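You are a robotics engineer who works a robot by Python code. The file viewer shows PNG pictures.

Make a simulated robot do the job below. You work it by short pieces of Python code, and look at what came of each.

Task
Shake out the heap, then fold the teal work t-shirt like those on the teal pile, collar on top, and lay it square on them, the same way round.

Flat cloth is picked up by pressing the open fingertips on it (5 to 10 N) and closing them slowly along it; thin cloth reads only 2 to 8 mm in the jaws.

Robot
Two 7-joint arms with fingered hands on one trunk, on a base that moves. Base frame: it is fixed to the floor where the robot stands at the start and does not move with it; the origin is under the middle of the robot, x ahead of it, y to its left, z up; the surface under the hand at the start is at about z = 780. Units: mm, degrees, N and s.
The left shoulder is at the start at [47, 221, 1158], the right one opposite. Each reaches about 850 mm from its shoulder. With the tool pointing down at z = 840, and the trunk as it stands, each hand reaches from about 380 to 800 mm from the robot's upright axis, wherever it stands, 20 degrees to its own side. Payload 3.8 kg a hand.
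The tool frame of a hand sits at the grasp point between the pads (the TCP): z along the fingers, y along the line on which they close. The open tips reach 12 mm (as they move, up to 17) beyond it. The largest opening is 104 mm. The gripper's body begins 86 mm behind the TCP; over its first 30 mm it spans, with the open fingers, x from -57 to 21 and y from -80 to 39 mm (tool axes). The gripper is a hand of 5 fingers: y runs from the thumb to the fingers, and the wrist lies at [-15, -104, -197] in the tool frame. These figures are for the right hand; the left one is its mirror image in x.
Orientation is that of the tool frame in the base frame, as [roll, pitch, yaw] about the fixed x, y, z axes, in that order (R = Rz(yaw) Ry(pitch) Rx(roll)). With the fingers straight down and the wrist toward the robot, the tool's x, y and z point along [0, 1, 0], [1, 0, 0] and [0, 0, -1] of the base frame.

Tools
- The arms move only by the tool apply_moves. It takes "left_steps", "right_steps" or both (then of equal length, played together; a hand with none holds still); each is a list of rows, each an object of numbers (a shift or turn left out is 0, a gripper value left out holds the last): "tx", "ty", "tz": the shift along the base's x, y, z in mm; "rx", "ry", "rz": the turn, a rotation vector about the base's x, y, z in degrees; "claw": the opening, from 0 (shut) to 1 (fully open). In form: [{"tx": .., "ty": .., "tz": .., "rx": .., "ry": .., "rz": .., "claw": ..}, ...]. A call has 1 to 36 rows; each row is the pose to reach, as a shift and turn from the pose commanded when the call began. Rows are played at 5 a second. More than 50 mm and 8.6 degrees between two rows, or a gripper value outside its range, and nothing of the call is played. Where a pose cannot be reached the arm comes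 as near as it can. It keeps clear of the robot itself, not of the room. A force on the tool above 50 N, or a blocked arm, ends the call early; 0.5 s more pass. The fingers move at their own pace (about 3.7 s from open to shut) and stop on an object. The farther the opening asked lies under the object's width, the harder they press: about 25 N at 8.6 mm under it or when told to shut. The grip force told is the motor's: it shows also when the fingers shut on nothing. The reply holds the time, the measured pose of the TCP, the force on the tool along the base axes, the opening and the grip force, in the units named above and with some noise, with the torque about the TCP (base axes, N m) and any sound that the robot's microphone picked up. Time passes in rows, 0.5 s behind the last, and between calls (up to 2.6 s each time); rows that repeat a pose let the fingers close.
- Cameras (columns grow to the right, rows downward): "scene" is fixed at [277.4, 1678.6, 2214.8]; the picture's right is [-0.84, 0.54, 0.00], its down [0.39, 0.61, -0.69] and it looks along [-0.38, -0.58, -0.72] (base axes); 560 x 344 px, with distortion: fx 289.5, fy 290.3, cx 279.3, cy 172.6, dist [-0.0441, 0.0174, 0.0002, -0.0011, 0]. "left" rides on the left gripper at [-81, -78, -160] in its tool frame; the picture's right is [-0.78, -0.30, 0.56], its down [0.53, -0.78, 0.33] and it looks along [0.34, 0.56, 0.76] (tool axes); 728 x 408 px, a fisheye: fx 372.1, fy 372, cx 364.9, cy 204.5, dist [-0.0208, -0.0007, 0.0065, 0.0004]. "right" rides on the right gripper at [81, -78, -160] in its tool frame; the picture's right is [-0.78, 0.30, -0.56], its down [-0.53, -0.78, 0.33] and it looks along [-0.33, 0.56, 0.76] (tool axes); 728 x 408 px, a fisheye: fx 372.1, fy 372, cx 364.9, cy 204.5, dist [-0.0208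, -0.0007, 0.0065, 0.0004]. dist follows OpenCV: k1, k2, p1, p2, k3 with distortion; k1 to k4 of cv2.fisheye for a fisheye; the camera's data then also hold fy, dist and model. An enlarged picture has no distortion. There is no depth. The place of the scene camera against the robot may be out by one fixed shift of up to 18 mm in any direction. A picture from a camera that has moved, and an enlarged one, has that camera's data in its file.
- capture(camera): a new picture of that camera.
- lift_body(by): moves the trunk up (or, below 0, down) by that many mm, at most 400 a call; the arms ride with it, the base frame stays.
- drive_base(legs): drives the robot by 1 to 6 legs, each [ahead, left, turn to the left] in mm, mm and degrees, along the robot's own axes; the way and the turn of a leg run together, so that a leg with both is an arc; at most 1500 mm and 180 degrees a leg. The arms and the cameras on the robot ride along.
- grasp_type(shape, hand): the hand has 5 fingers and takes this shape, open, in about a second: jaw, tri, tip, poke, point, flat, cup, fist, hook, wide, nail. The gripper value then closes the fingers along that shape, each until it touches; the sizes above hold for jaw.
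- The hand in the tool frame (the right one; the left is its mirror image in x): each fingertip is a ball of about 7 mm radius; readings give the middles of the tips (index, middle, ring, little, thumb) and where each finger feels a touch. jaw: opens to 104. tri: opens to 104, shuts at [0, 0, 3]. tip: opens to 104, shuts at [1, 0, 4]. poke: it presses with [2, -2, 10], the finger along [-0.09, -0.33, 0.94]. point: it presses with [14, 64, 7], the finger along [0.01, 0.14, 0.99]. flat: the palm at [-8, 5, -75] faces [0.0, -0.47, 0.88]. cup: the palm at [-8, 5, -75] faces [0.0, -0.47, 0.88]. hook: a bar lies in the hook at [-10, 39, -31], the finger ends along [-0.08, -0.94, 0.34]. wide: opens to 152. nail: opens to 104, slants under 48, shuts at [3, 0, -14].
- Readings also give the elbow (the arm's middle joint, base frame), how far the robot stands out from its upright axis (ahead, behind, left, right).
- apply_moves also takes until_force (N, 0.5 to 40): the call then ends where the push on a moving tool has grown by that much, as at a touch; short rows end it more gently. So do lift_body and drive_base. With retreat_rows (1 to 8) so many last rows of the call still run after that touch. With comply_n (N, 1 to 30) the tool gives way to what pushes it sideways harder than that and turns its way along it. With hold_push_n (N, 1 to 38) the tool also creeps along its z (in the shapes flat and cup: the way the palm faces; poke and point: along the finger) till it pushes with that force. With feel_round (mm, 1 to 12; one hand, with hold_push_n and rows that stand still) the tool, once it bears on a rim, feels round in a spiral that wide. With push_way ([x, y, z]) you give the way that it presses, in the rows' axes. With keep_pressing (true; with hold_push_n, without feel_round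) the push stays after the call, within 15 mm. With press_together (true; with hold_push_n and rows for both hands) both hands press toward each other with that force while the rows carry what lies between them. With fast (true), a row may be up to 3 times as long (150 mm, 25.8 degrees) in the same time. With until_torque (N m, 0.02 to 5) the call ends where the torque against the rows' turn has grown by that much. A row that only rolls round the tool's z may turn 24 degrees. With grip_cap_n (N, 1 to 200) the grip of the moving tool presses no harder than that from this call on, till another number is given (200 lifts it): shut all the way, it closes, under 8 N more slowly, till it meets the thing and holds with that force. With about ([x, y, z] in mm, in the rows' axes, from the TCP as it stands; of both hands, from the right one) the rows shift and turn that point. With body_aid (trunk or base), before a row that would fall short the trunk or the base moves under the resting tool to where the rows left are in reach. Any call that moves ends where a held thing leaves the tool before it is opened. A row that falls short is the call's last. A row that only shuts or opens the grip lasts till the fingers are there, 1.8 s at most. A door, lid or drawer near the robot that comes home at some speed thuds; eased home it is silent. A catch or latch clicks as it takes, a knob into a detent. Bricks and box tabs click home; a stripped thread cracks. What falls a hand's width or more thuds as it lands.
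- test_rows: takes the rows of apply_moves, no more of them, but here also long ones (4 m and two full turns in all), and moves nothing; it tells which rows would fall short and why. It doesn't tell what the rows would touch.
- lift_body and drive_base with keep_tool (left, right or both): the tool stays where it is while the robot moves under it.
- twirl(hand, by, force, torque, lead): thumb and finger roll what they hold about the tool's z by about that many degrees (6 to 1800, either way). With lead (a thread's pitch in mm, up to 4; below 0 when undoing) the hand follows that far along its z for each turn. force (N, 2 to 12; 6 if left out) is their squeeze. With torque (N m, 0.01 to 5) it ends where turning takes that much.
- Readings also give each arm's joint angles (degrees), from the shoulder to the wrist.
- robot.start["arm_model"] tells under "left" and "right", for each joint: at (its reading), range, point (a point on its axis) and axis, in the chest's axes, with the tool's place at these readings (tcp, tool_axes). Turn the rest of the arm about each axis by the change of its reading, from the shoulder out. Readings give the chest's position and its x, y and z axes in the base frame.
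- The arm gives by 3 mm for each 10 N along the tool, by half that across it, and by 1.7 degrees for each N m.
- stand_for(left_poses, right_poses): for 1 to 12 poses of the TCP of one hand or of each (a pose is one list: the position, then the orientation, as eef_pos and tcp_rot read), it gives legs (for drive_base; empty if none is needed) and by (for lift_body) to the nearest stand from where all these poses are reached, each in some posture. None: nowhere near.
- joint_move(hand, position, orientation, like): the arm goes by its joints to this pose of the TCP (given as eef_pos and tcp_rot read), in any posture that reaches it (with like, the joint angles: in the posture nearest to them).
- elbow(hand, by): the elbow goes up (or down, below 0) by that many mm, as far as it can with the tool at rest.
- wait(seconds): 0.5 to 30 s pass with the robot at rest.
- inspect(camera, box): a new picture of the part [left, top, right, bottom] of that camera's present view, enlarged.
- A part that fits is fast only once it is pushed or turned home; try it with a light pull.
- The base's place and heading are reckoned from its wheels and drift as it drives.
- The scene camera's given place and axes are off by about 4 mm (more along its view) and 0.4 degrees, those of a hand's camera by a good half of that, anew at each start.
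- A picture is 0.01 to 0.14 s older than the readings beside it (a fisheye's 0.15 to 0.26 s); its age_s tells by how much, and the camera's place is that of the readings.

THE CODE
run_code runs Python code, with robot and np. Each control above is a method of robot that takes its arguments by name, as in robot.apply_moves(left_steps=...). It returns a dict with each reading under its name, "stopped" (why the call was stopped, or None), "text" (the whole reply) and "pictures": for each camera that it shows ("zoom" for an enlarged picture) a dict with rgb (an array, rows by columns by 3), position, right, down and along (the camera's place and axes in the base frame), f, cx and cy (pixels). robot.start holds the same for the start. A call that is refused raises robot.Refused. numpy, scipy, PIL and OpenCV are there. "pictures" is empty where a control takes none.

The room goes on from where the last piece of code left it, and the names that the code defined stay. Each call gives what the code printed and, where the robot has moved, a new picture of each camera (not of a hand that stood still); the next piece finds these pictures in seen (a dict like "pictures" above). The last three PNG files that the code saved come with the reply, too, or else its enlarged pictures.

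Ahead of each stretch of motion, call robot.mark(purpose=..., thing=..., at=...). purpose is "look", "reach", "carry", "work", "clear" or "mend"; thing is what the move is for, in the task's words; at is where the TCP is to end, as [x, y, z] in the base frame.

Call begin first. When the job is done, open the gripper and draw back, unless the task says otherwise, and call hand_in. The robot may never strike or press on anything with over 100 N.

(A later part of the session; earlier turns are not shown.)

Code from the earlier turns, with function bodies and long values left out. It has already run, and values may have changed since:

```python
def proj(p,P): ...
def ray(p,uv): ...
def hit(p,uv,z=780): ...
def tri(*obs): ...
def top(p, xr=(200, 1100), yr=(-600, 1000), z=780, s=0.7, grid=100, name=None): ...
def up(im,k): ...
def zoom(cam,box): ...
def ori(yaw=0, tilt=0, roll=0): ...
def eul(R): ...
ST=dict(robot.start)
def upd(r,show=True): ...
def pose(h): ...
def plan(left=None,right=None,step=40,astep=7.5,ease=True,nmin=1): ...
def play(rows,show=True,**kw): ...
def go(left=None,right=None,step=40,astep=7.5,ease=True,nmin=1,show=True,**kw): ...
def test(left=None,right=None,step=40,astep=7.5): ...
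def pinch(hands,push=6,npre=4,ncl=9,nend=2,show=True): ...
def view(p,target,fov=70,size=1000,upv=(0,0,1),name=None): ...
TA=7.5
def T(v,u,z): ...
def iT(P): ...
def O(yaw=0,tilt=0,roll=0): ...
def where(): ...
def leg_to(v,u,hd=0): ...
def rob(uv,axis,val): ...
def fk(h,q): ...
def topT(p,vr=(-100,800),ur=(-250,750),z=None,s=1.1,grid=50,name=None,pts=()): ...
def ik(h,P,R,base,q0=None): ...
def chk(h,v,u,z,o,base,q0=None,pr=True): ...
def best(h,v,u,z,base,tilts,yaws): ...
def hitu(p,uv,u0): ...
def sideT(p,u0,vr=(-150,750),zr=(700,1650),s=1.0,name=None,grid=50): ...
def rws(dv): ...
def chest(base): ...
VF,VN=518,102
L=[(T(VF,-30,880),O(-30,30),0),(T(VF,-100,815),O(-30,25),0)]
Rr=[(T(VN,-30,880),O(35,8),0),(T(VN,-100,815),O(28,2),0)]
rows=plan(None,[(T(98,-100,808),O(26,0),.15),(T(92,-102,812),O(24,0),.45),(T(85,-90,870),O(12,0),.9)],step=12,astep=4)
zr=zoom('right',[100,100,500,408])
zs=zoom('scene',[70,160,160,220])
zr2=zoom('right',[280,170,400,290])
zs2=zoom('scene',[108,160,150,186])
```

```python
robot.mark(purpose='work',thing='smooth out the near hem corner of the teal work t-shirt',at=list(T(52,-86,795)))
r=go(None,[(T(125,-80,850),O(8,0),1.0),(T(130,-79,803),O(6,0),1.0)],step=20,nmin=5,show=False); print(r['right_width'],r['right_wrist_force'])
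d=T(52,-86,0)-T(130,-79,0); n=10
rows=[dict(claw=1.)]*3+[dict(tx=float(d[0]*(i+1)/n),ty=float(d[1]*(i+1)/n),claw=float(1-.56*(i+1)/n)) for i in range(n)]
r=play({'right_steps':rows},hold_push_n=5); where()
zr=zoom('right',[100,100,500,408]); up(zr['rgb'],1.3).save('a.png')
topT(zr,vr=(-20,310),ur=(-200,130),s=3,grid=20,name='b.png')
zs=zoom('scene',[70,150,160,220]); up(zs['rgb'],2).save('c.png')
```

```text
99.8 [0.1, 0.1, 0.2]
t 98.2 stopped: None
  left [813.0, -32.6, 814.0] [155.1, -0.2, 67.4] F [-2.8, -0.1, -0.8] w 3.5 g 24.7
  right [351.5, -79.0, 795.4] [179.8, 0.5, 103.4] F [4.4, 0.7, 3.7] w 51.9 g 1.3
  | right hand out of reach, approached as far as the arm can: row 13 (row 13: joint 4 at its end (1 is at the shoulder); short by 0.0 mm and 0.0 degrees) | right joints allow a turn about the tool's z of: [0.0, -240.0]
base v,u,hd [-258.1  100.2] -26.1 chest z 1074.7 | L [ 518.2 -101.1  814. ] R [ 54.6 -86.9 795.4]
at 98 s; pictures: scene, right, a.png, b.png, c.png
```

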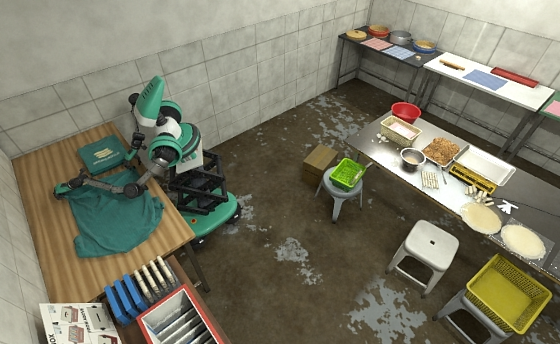

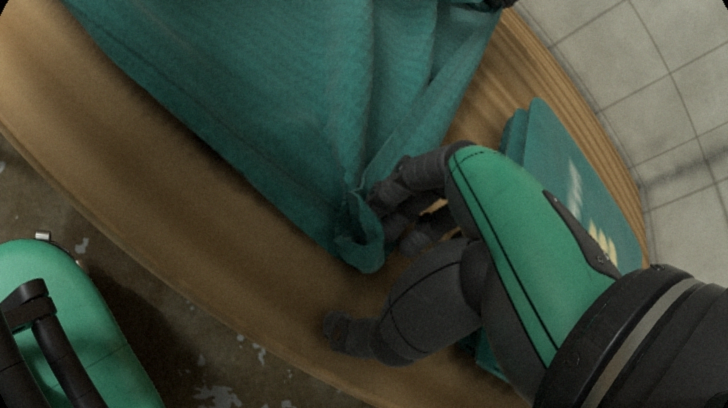

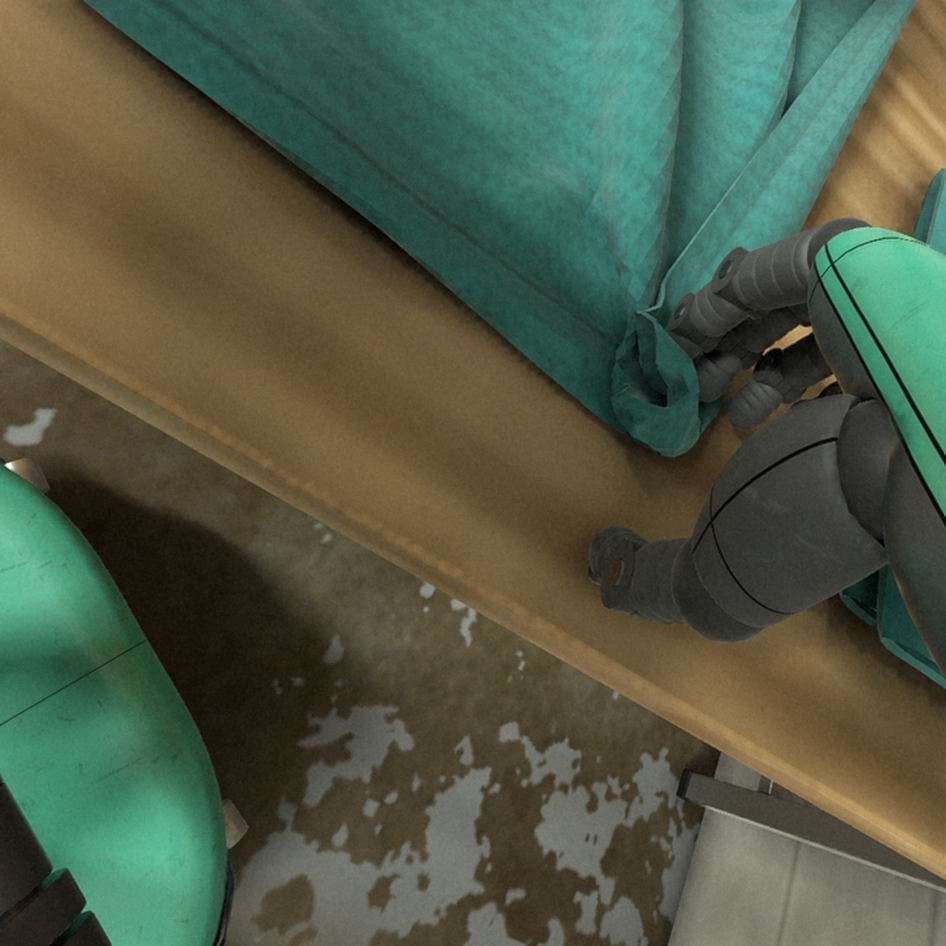

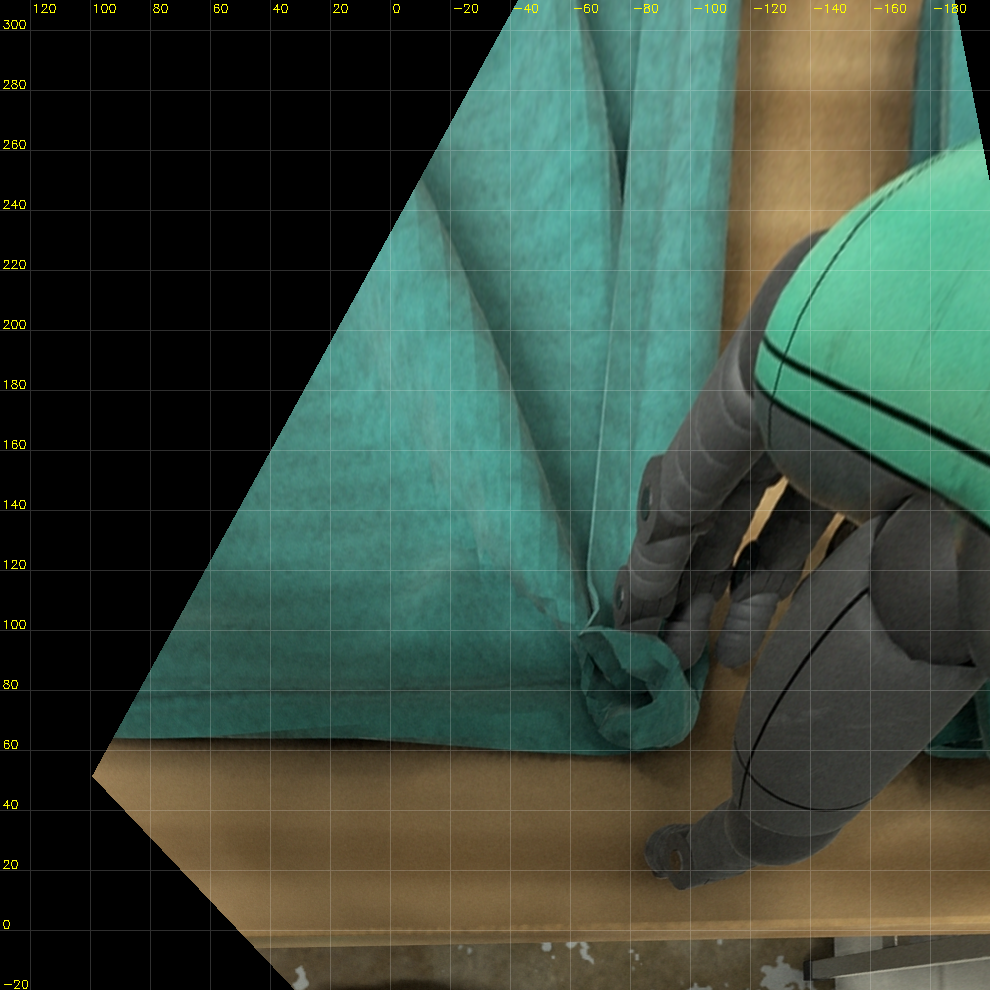

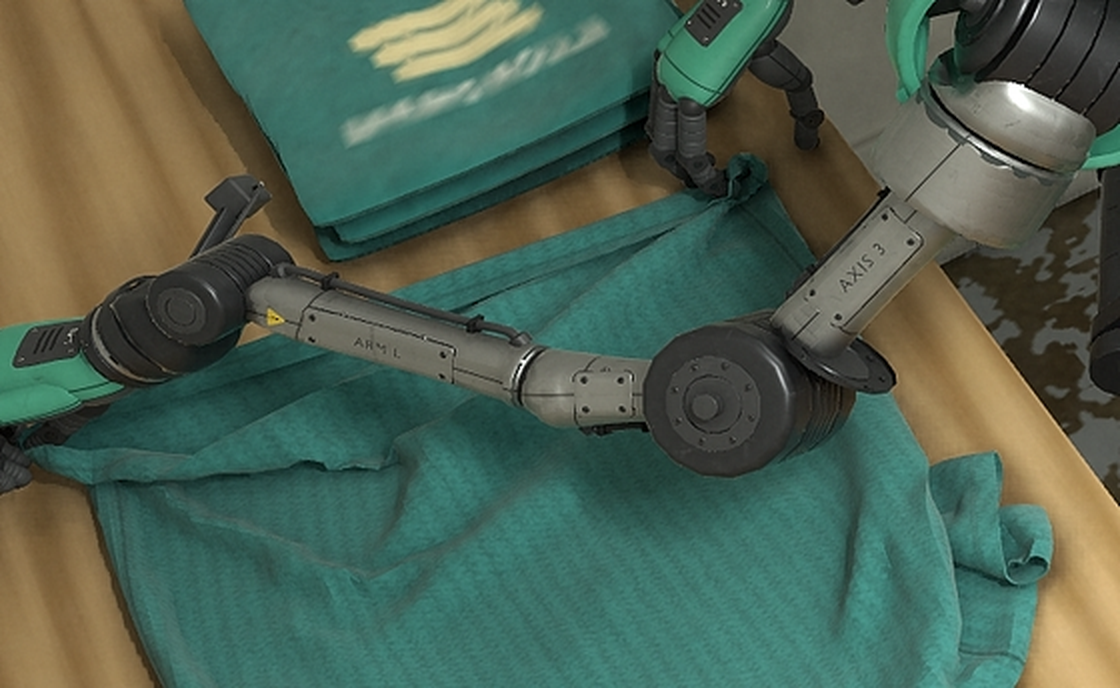

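```python
robot.mark(purpose='clear',thing='hem corners of the teal work t-shirt',at=list(T(70,-60,900)))
rows=plan([(T(516,-101,812),O(-30,25),.2),(T(512,-104,816),O(-30,24),.4),(T(490,-95,850),O(-28,20),.4)],
          [(T(60,-84,806),O(8,0),.44),(T(66,-80,818),O(10,0),.42),(T(76,-66,835),O(12,0),.4)],step=14,astep=4)
r=play(rows,show=False)
upd(robot.lift_body(by=85),show=False); where()
robot.mark(purpose='reach',thing='near side of the teal work t-shirt',at=list(T(90,420,800)))
r=go([(T(230,150,935),O(-32,5),.45)],None,show=False)
lg=leg_to(-270,190,0); print(lg)
upd(robot.drive_base(legs=[lg],keep_tool='right')); where()
print(ST['left_joint angles'],ST['right_joint angles'],iT(ST['left_elbow']),iT(ST['right_elbow']))
zs=zoom('scene',[60,155,180,270]); topT(zs,vr=(-50,650),ur=(-220,620),s=1.4,name='a.png')
zl=zoom('left',[200,60,620,408]); up(zl['rgb'],1.4).save('b.png')
topT(zl,vr=(0,300),ur=(240,560),s=3,grid=20,name='c.png');
```

```text
base v,u,hd [-258.1  100.2] -26.1 chest z 1163.6 | L [491.1 -95.2 933.3] R [ 73.7 -65.9 918.1]
[-32.12263576895638, 85.58838206112227, 26.1]
t 106.8 stopped: None
  left [459.4, 300.4, 937.5] [174.7, 0.1, 76.2] F [0.5, 0.4, -0.7] w 46.0 g 0.1
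  right [367.6, -56.4, 919.2] [-179.8, -0.2, 109.6] F [0.0, 0.1, 0.1] w 41.7 g 0.1
  | cut short: leg 1
base v,u,hd [-261.6  131.5] -15.5 chest z 1163.5 | L [211.1 275.2 937.5] R [ 73.5 -66.6 919.2]
[2.5, 38.7, 10.3, 141.5, 37.1, -89.4, 19.5] [66.2, 64.9, -68.6, 143.1, 48.8, -71.1, 50.9] [-97.1 511.  932.9] [-214.4 -371.3 1091.1]
at 107 s; pictures: scene, right, left, a.png, b.png, c.png
```

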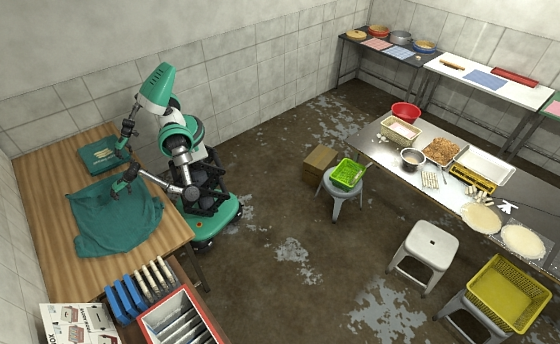

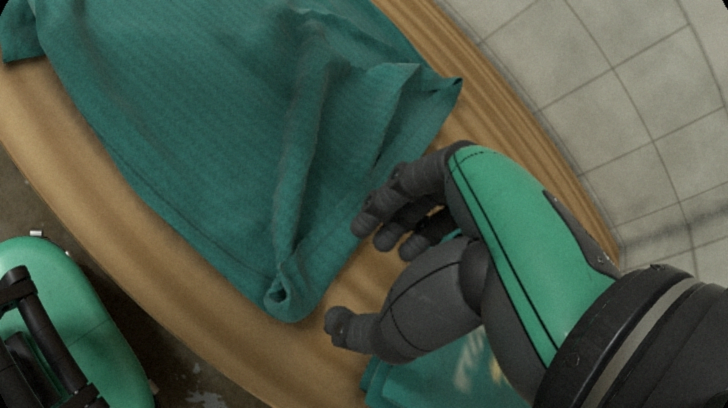

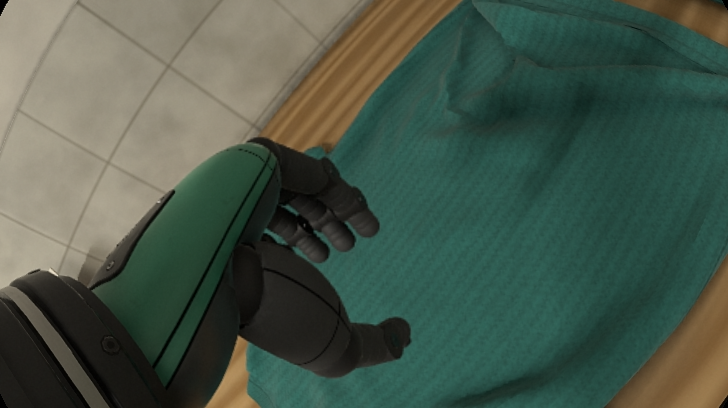

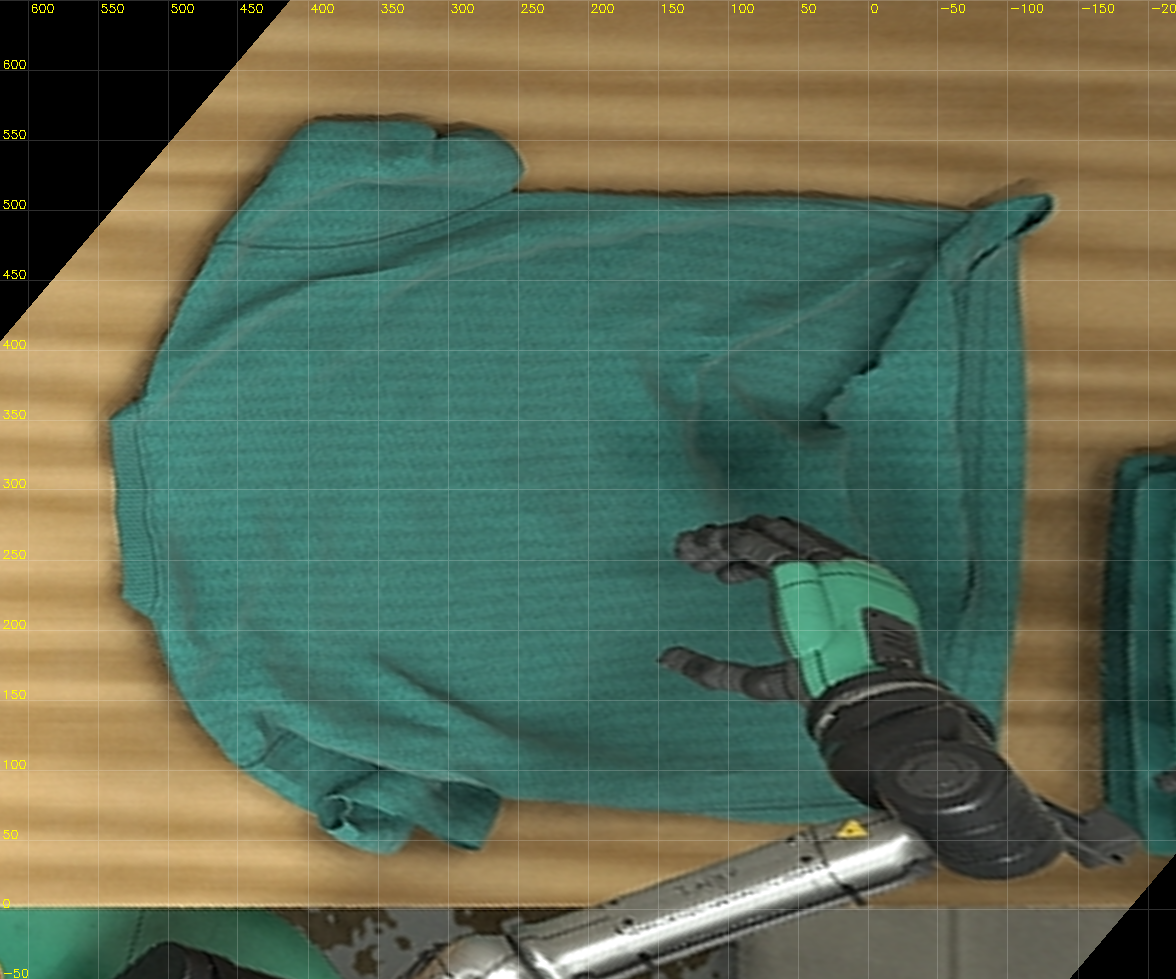

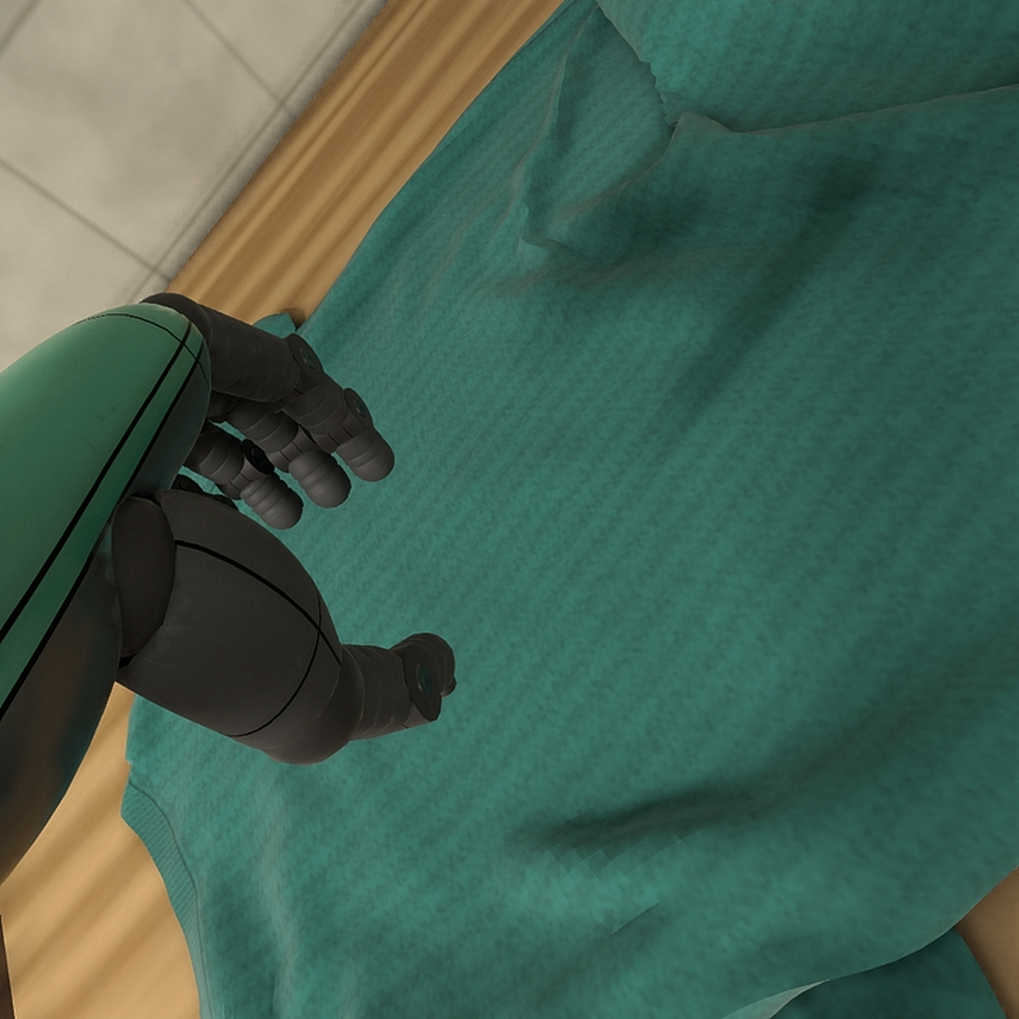

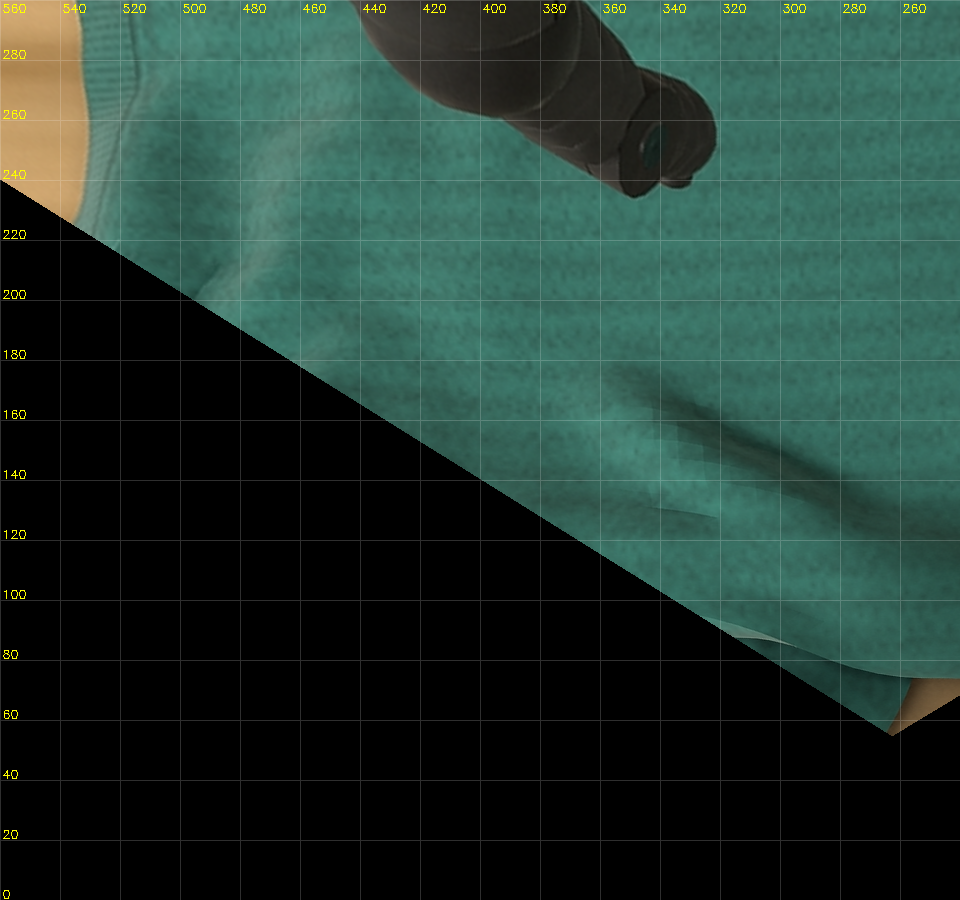

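```python
lg=leg_to(-292,190,0); print(lg)
upd(robot.drive_base(legs=[lg]),show=False); where()
b=ST['robot x, y, heading']; bs=(*iT([b[0],b[1],0])[:2],b[2]-TA,0)
for z in(860,795):
    chk('left',90,415,z,(-20,0),bs,ST['left_joint angles']); chk('right',78,-30,z,(0,0),bs,ST['right_joint angles'])
L=[(T(105,410,865),O(-15,0),.4)]; Rr=[(T(95,-30,865),O(5,0),.36)]
r=test(L,Rr)
```

```text
[-38.153637823485504, 54.060116968948705, 15.5]
base v,u,hd [-296.3  197.7] -0.09999999999999964 chest z 1163.7 | L [124.7 457.1 937.4] R [ 83.8  91.  919.5]
left (90, 415, 860) (-20, 0) (np.float64(-296.3340076588557), np.float64(197.67044772762887), -0.09999999999999964, 0) err 0 [ -7.  49.   0. 140.  40. -74.  17.] elbow [-266.  639.  964.]
right (78, -30, 860) (0, 0) (np.float64(-296.3340076588557), np.float64(197.67044772762887), -0.09999999999999964, 0) err 15 [ 25.  79. -39. 141.  37. -68.  64.] elbow [-206. -307. 1095.]
left (90, 415, 795) (-20, 0) (np.float64(-296.3340076588557), np.float64(197.67044772762887), -0.09999999999999964, 0) err 0 [-11.  49.  -6. 134.  33. -63.  17.] elbow [-281.  639.  966.]
right (78, -30, 795) (0, 0) (np.float64(-296.3340076588557), np.float64(197.67044772762887), -0.09999999999999964, 0) err 0 [ 30.  79. -58. 138.  19. -61.  74.] elbow [-205. -305. 1087.]
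5 rows: every row is in reach
left fingertips at the last pose, as now bent (base frame): [[366.0, 409.0, 861.0], [369.0, 426.0, 861.0], [371.0, 442.0, 865.0], [375.0, 457.0, 877.0], [306.0, 423.0, 862.0]]
right fingertips at the last pose, as now bent (base frame): [[411.0, -6.0, 861.0], [414.0, -22.0, 861.0], [419.0, -39.0, 865.0], [423.0, -53.0, 877.0], [356.0, -24.0, 862.0]]
at 108 s; pictures: scene, right, left
```

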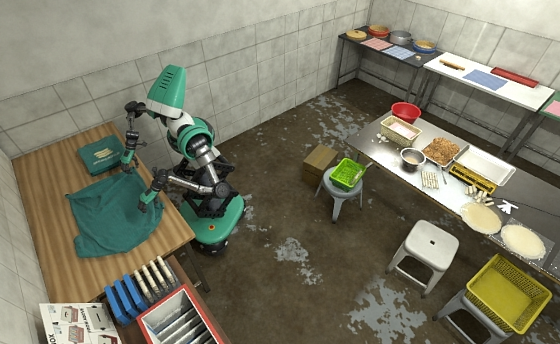

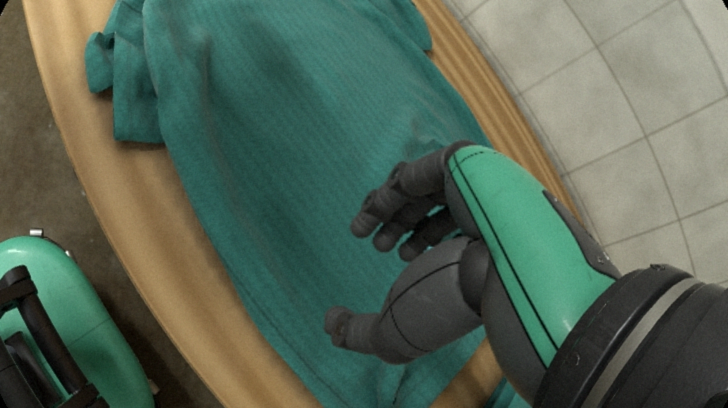

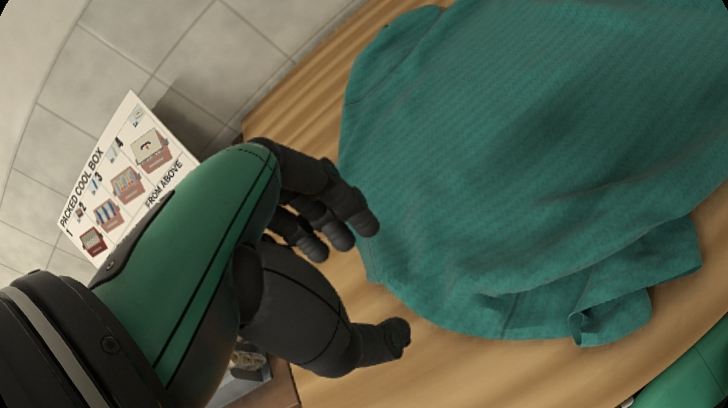

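```python
zl=zoom('left',[440,170,728,380]); up(zl['rgb'],1.6).save('a.png')
topT(zl,vr=(0,260),ur=(230,550),z=790,s=3.4,grid=20,name='b.png')
zs=zoom('scene',[130,190,175,250]); up(zs['rgb'],2).save('c.png')
```

```text
at 108 s; pictures: a.png, b.png, c.png
```

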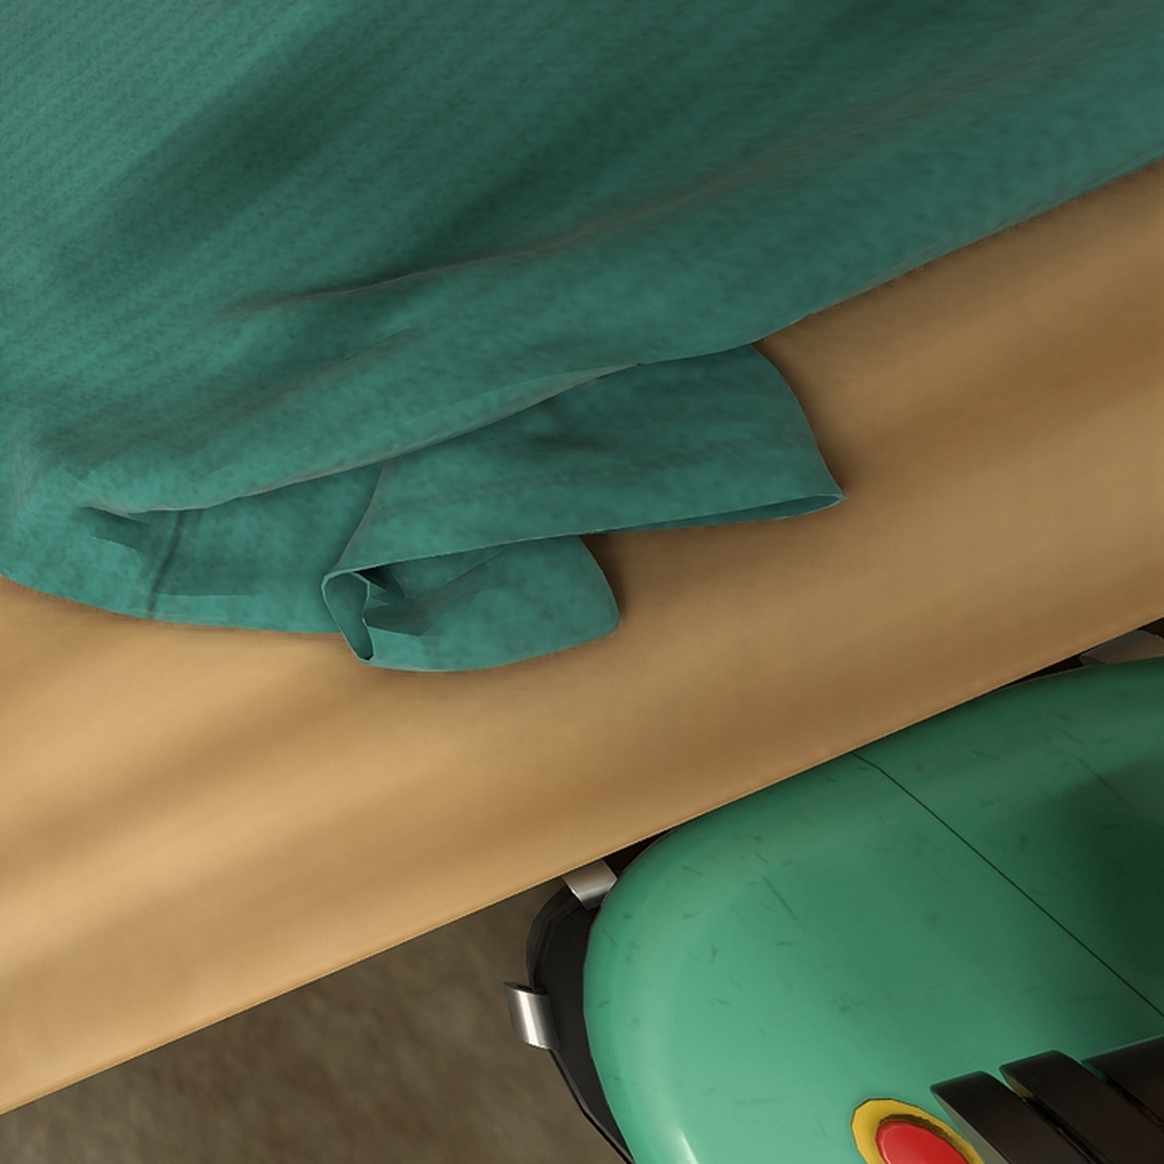

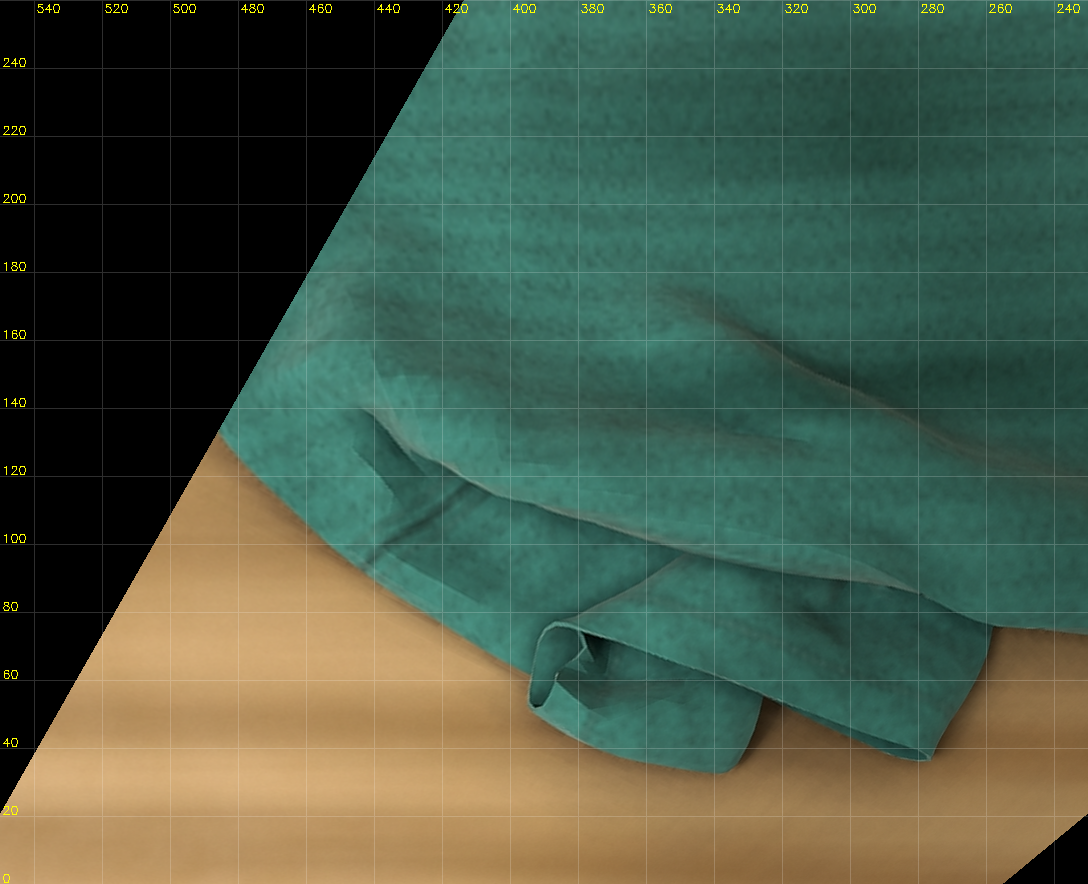

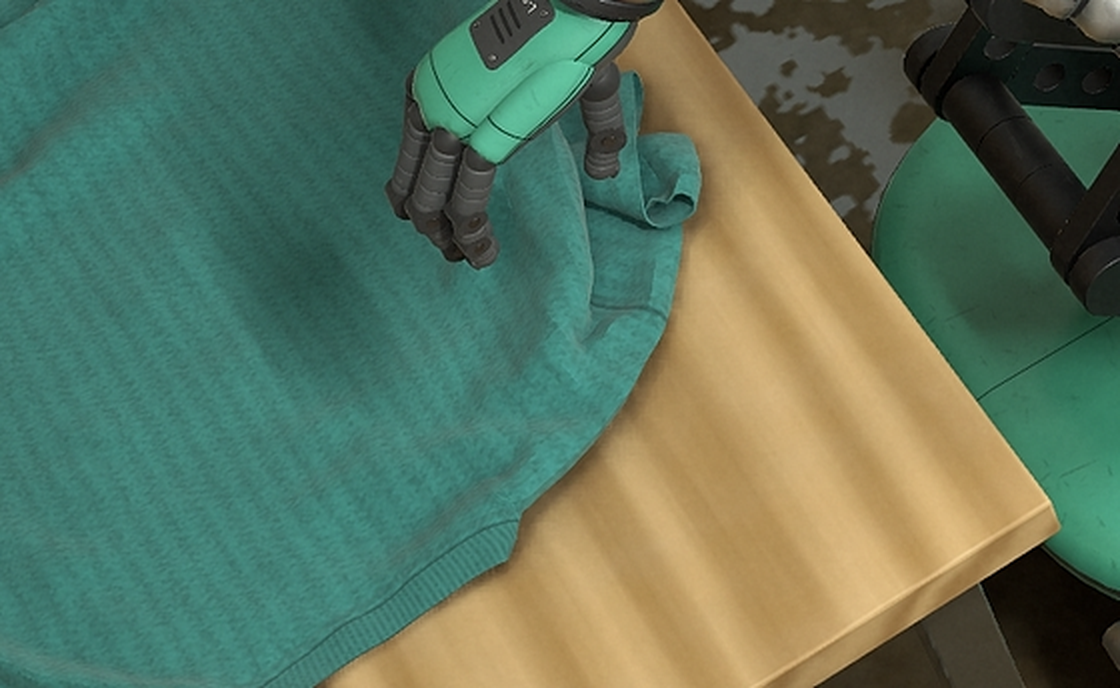

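```python
zr=zoom('right',[200,300,500,408]); up(zr['rgb'],1.3).save('a.png')
topT(zr,vr=(0,200),ur=(-140,160),z=790,s=3.4,grid=20,name='b.png');
zs=zoom('scene',[85,160,150,200]); up(zs['rgb'],2).save('c.png')
```

```text
at 108 s; pictures: a.png, b.png, c.png
```

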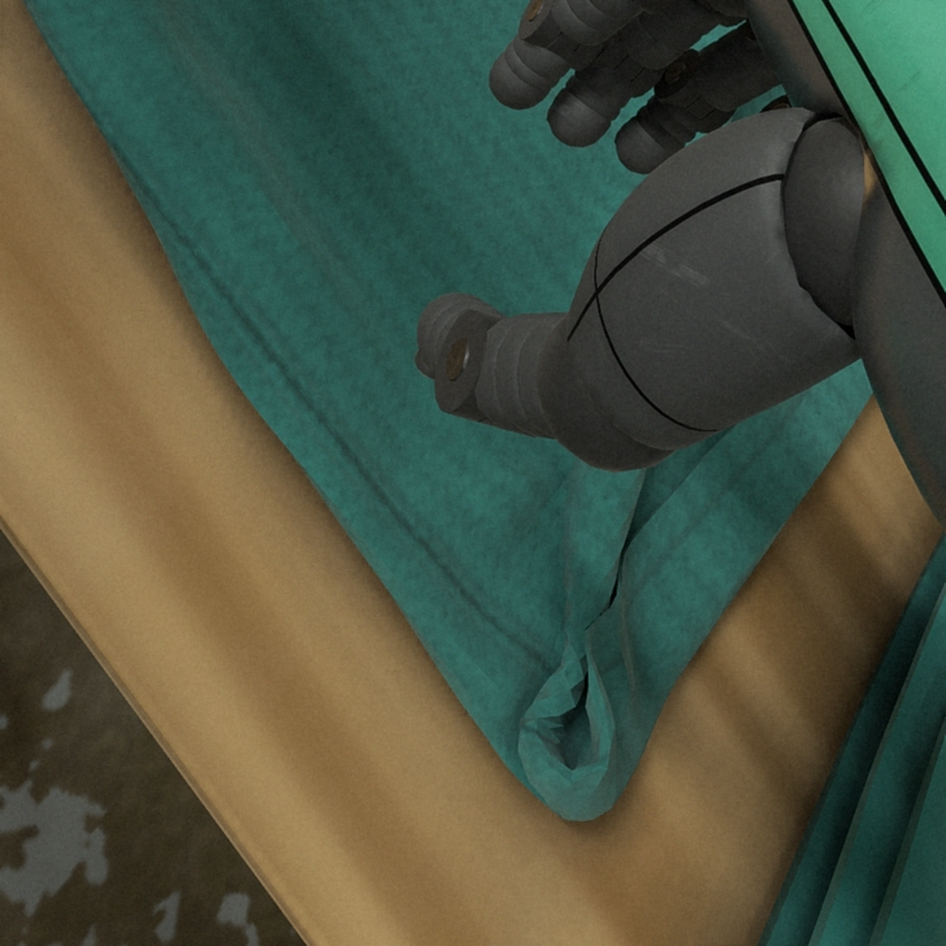

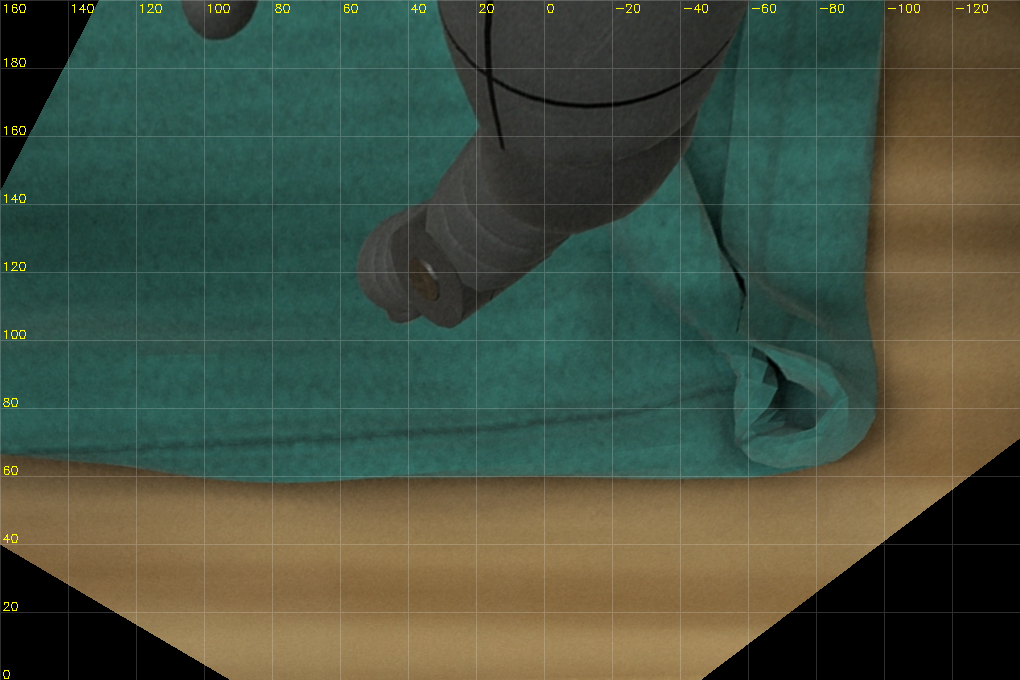

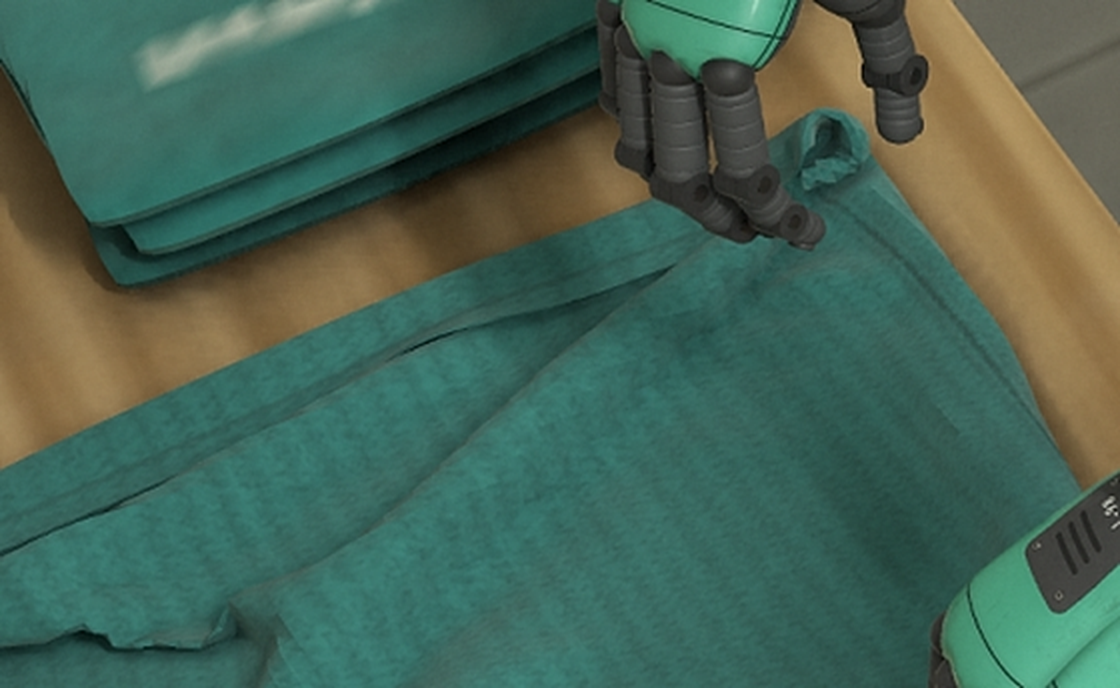

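```python
L=[(T(105,432,870),O(-24,0),.3),(T(82,419,825),O(-30,0),.26),(T(80,419,800),O(-30,0),.26)]
Rr=[(T(88,10,880),O(12,0),.34),(T(71,-32,828),O(10,0),.32),(T(69,-33,800),O(10,0),.32)]
r=test(L,Rr,step=30)
if 'every row is in reach' in r['text']:
    robot.mark(purpose='reach',thing='near shoulder and side seam of the teal work t-shirt',at=list(T(80,419,795)))
    r=go(L,Rr,step=30); where(); print(r['left_fingertips'],r['right_fingertips'],r['left_joint angles'],r['right_joint angles'])
    zl=zoom('left',[280,170,460,350]); up(zl['rgb'],1.1).save('a.png')
    zr=zoom('right',[270,170,450,350]); up(zr['rgb'],1.1).save('b.png')
```

```text
8 rows: every row is in reach
left fingertips at the last pose, as now bent (base frame): [[337.0, 408.0, 796.0], [344.0, 423.0, 796.0], [350.0, 438.0, 800.0], [358.0, 451.0, 812.0], [282.0, 437.0, 797.0]]
right fingertips at the last pose, as now bent (base frame): [[384.0, -10.0, 796.0], [389.0, -26.0, 796.0], [395.0, -42.0, 800.0], [401.0, -56.0, 812.0], [332.0, -33.0, 797.0]]
t 110.5 stopped: None
  left [311.5, 425.1, 799.9] [179.8, -0.1, 67.4] F [0.4, 0.4, -0.5] w 27.3 g 0.0
  right [358.9, -23.5, 799.5] [179.8, -0.2, 107.8] F [0.1, 0.2, 0.2] w 33.5 g 0.1
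  | left joints allow a turn about the tool's z of: [210.0, -110.0] | right joints allow a turn about the tool's z of: [110.0, -30.0]
base v,u,hd [-296.3  197.7] -0.09999999999999964 chest z 1163.5 | L [ 80.8 418.1 799.9] R [ 69.2 -32.8 799.5]
[[-5.8, 19.8, 4.3], [10.8, 21.2, 4.7], [26.4, 21.9, -0.7], [41.7, 22.8, -11.7], [0.1, -21.2, 2.7]] [[5.2, 24.4, 3.5], [-11.2, 24.1, 4.2], [-28.0, 24.4, -0.2], [-42.9, 27.4, -12.1], [0.7, -25.2, 3.4]] [-15.3, 38.3, 3.9, 133.9, 42.0, -67.6, -6.5] [47.0, 85.2, -76.5, 139.7, 21.5, -50.1, 68.4]
at 111 s; pictures: scene, right, left, a.png, b.png
```

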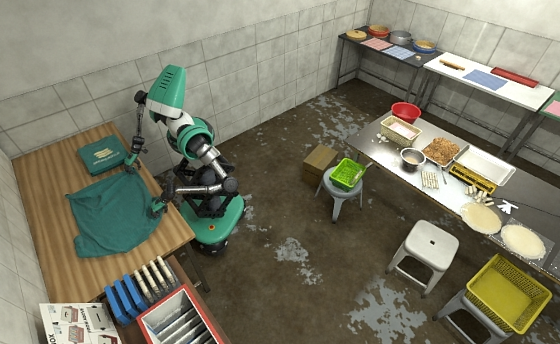

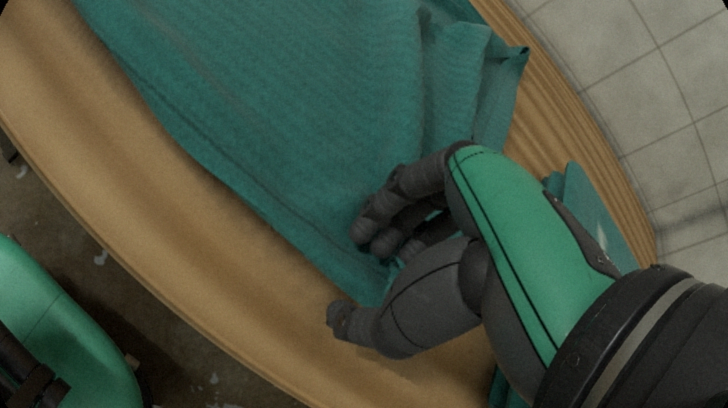

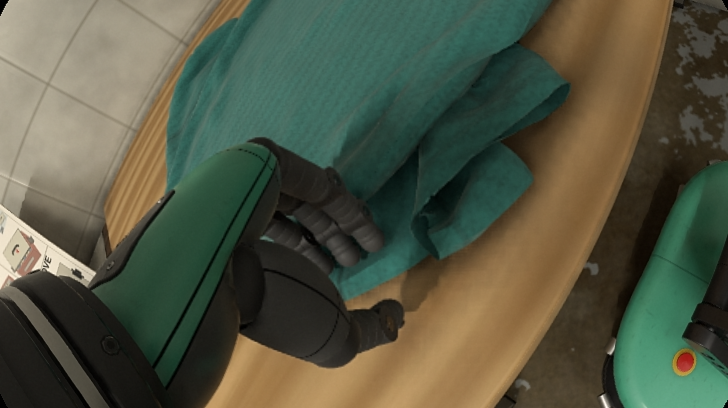

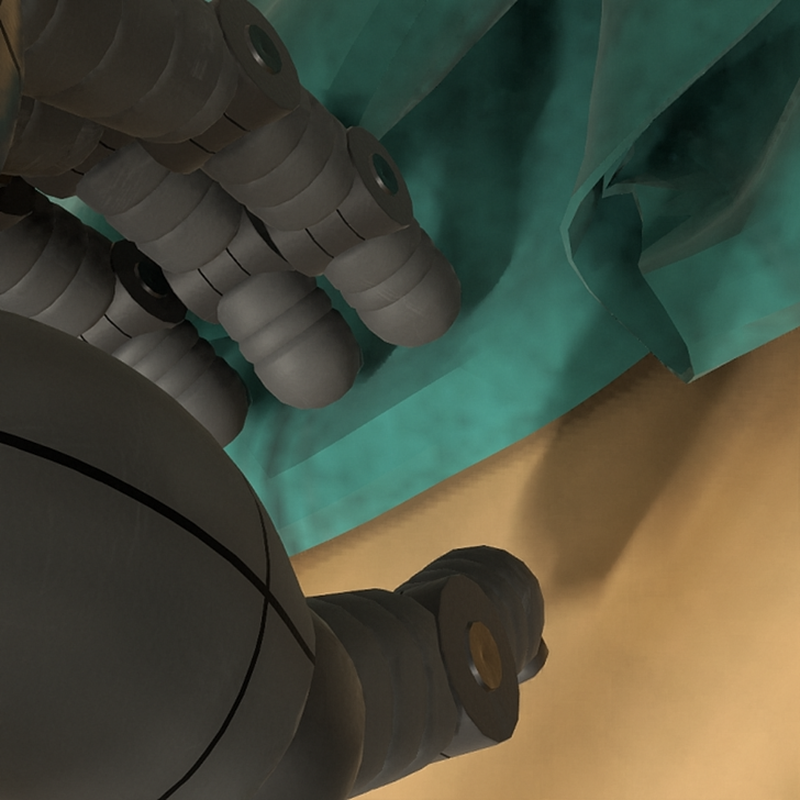

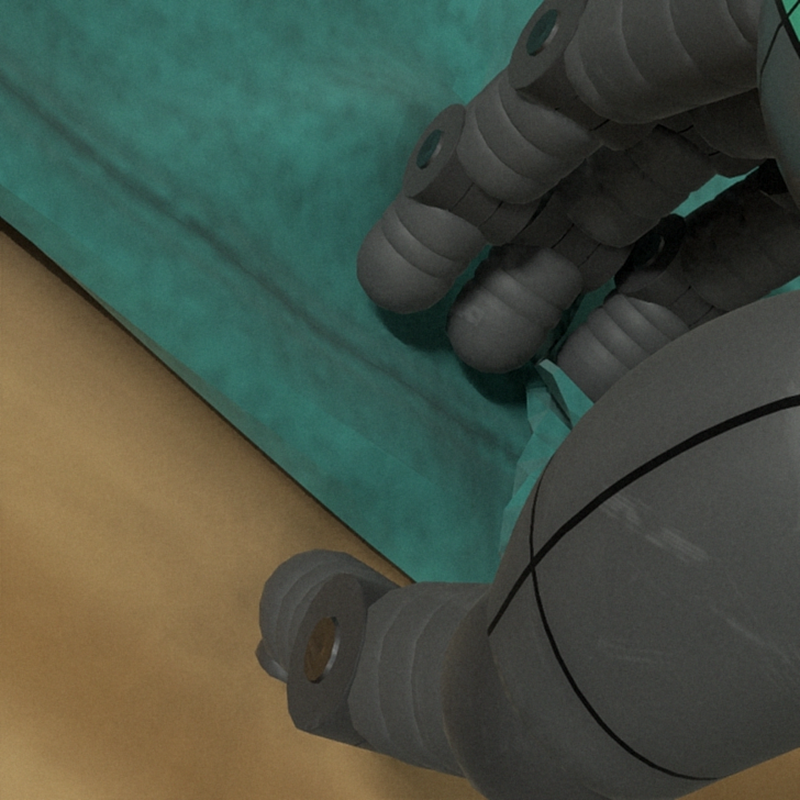

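```python
r=pinch(['left','right'],npre=4,ncl=6); where()
zl=zoom('left',[280,170,460,350]); up(zl['rgb'],1.).save('a.png')
zr=zoom('right',[270,170,450,350]); up(zr['rgb'],1.).save('b.png')
```

```text
t 115.5 stopped: stopped in row 12 (left hand): the held thing left the tool; the commanded pose is now the measured one
  left [312.7, 425.2, 792.7] [179.3, -0.2, 67.5] F [0.3, 0.7, 3.8] w 0.0 g 0.0
  right [360.1, -23.9, 794.6] [179.4, -0.1, 107.9] F [-0.1, 0.4, 2.7] w 5.9 g 25.4
  | left joints allow a turn about the tool's z of: [210.0, -90.0] | right joints allow a turn about the tool's z of: [110.0, -30.0] | stopped in row 12 (left hand): the held thing left the tool; the commanded pose is now the measured one
base v,u,hd [-296.3  197.7] -0.09999999999999964 chest z 1163.3 | L [ 82.  418.1 792.7] R [ 70.3 -33.4 794.6]
at 116 s; pictures: scene, right, left, a.png, b.png
```

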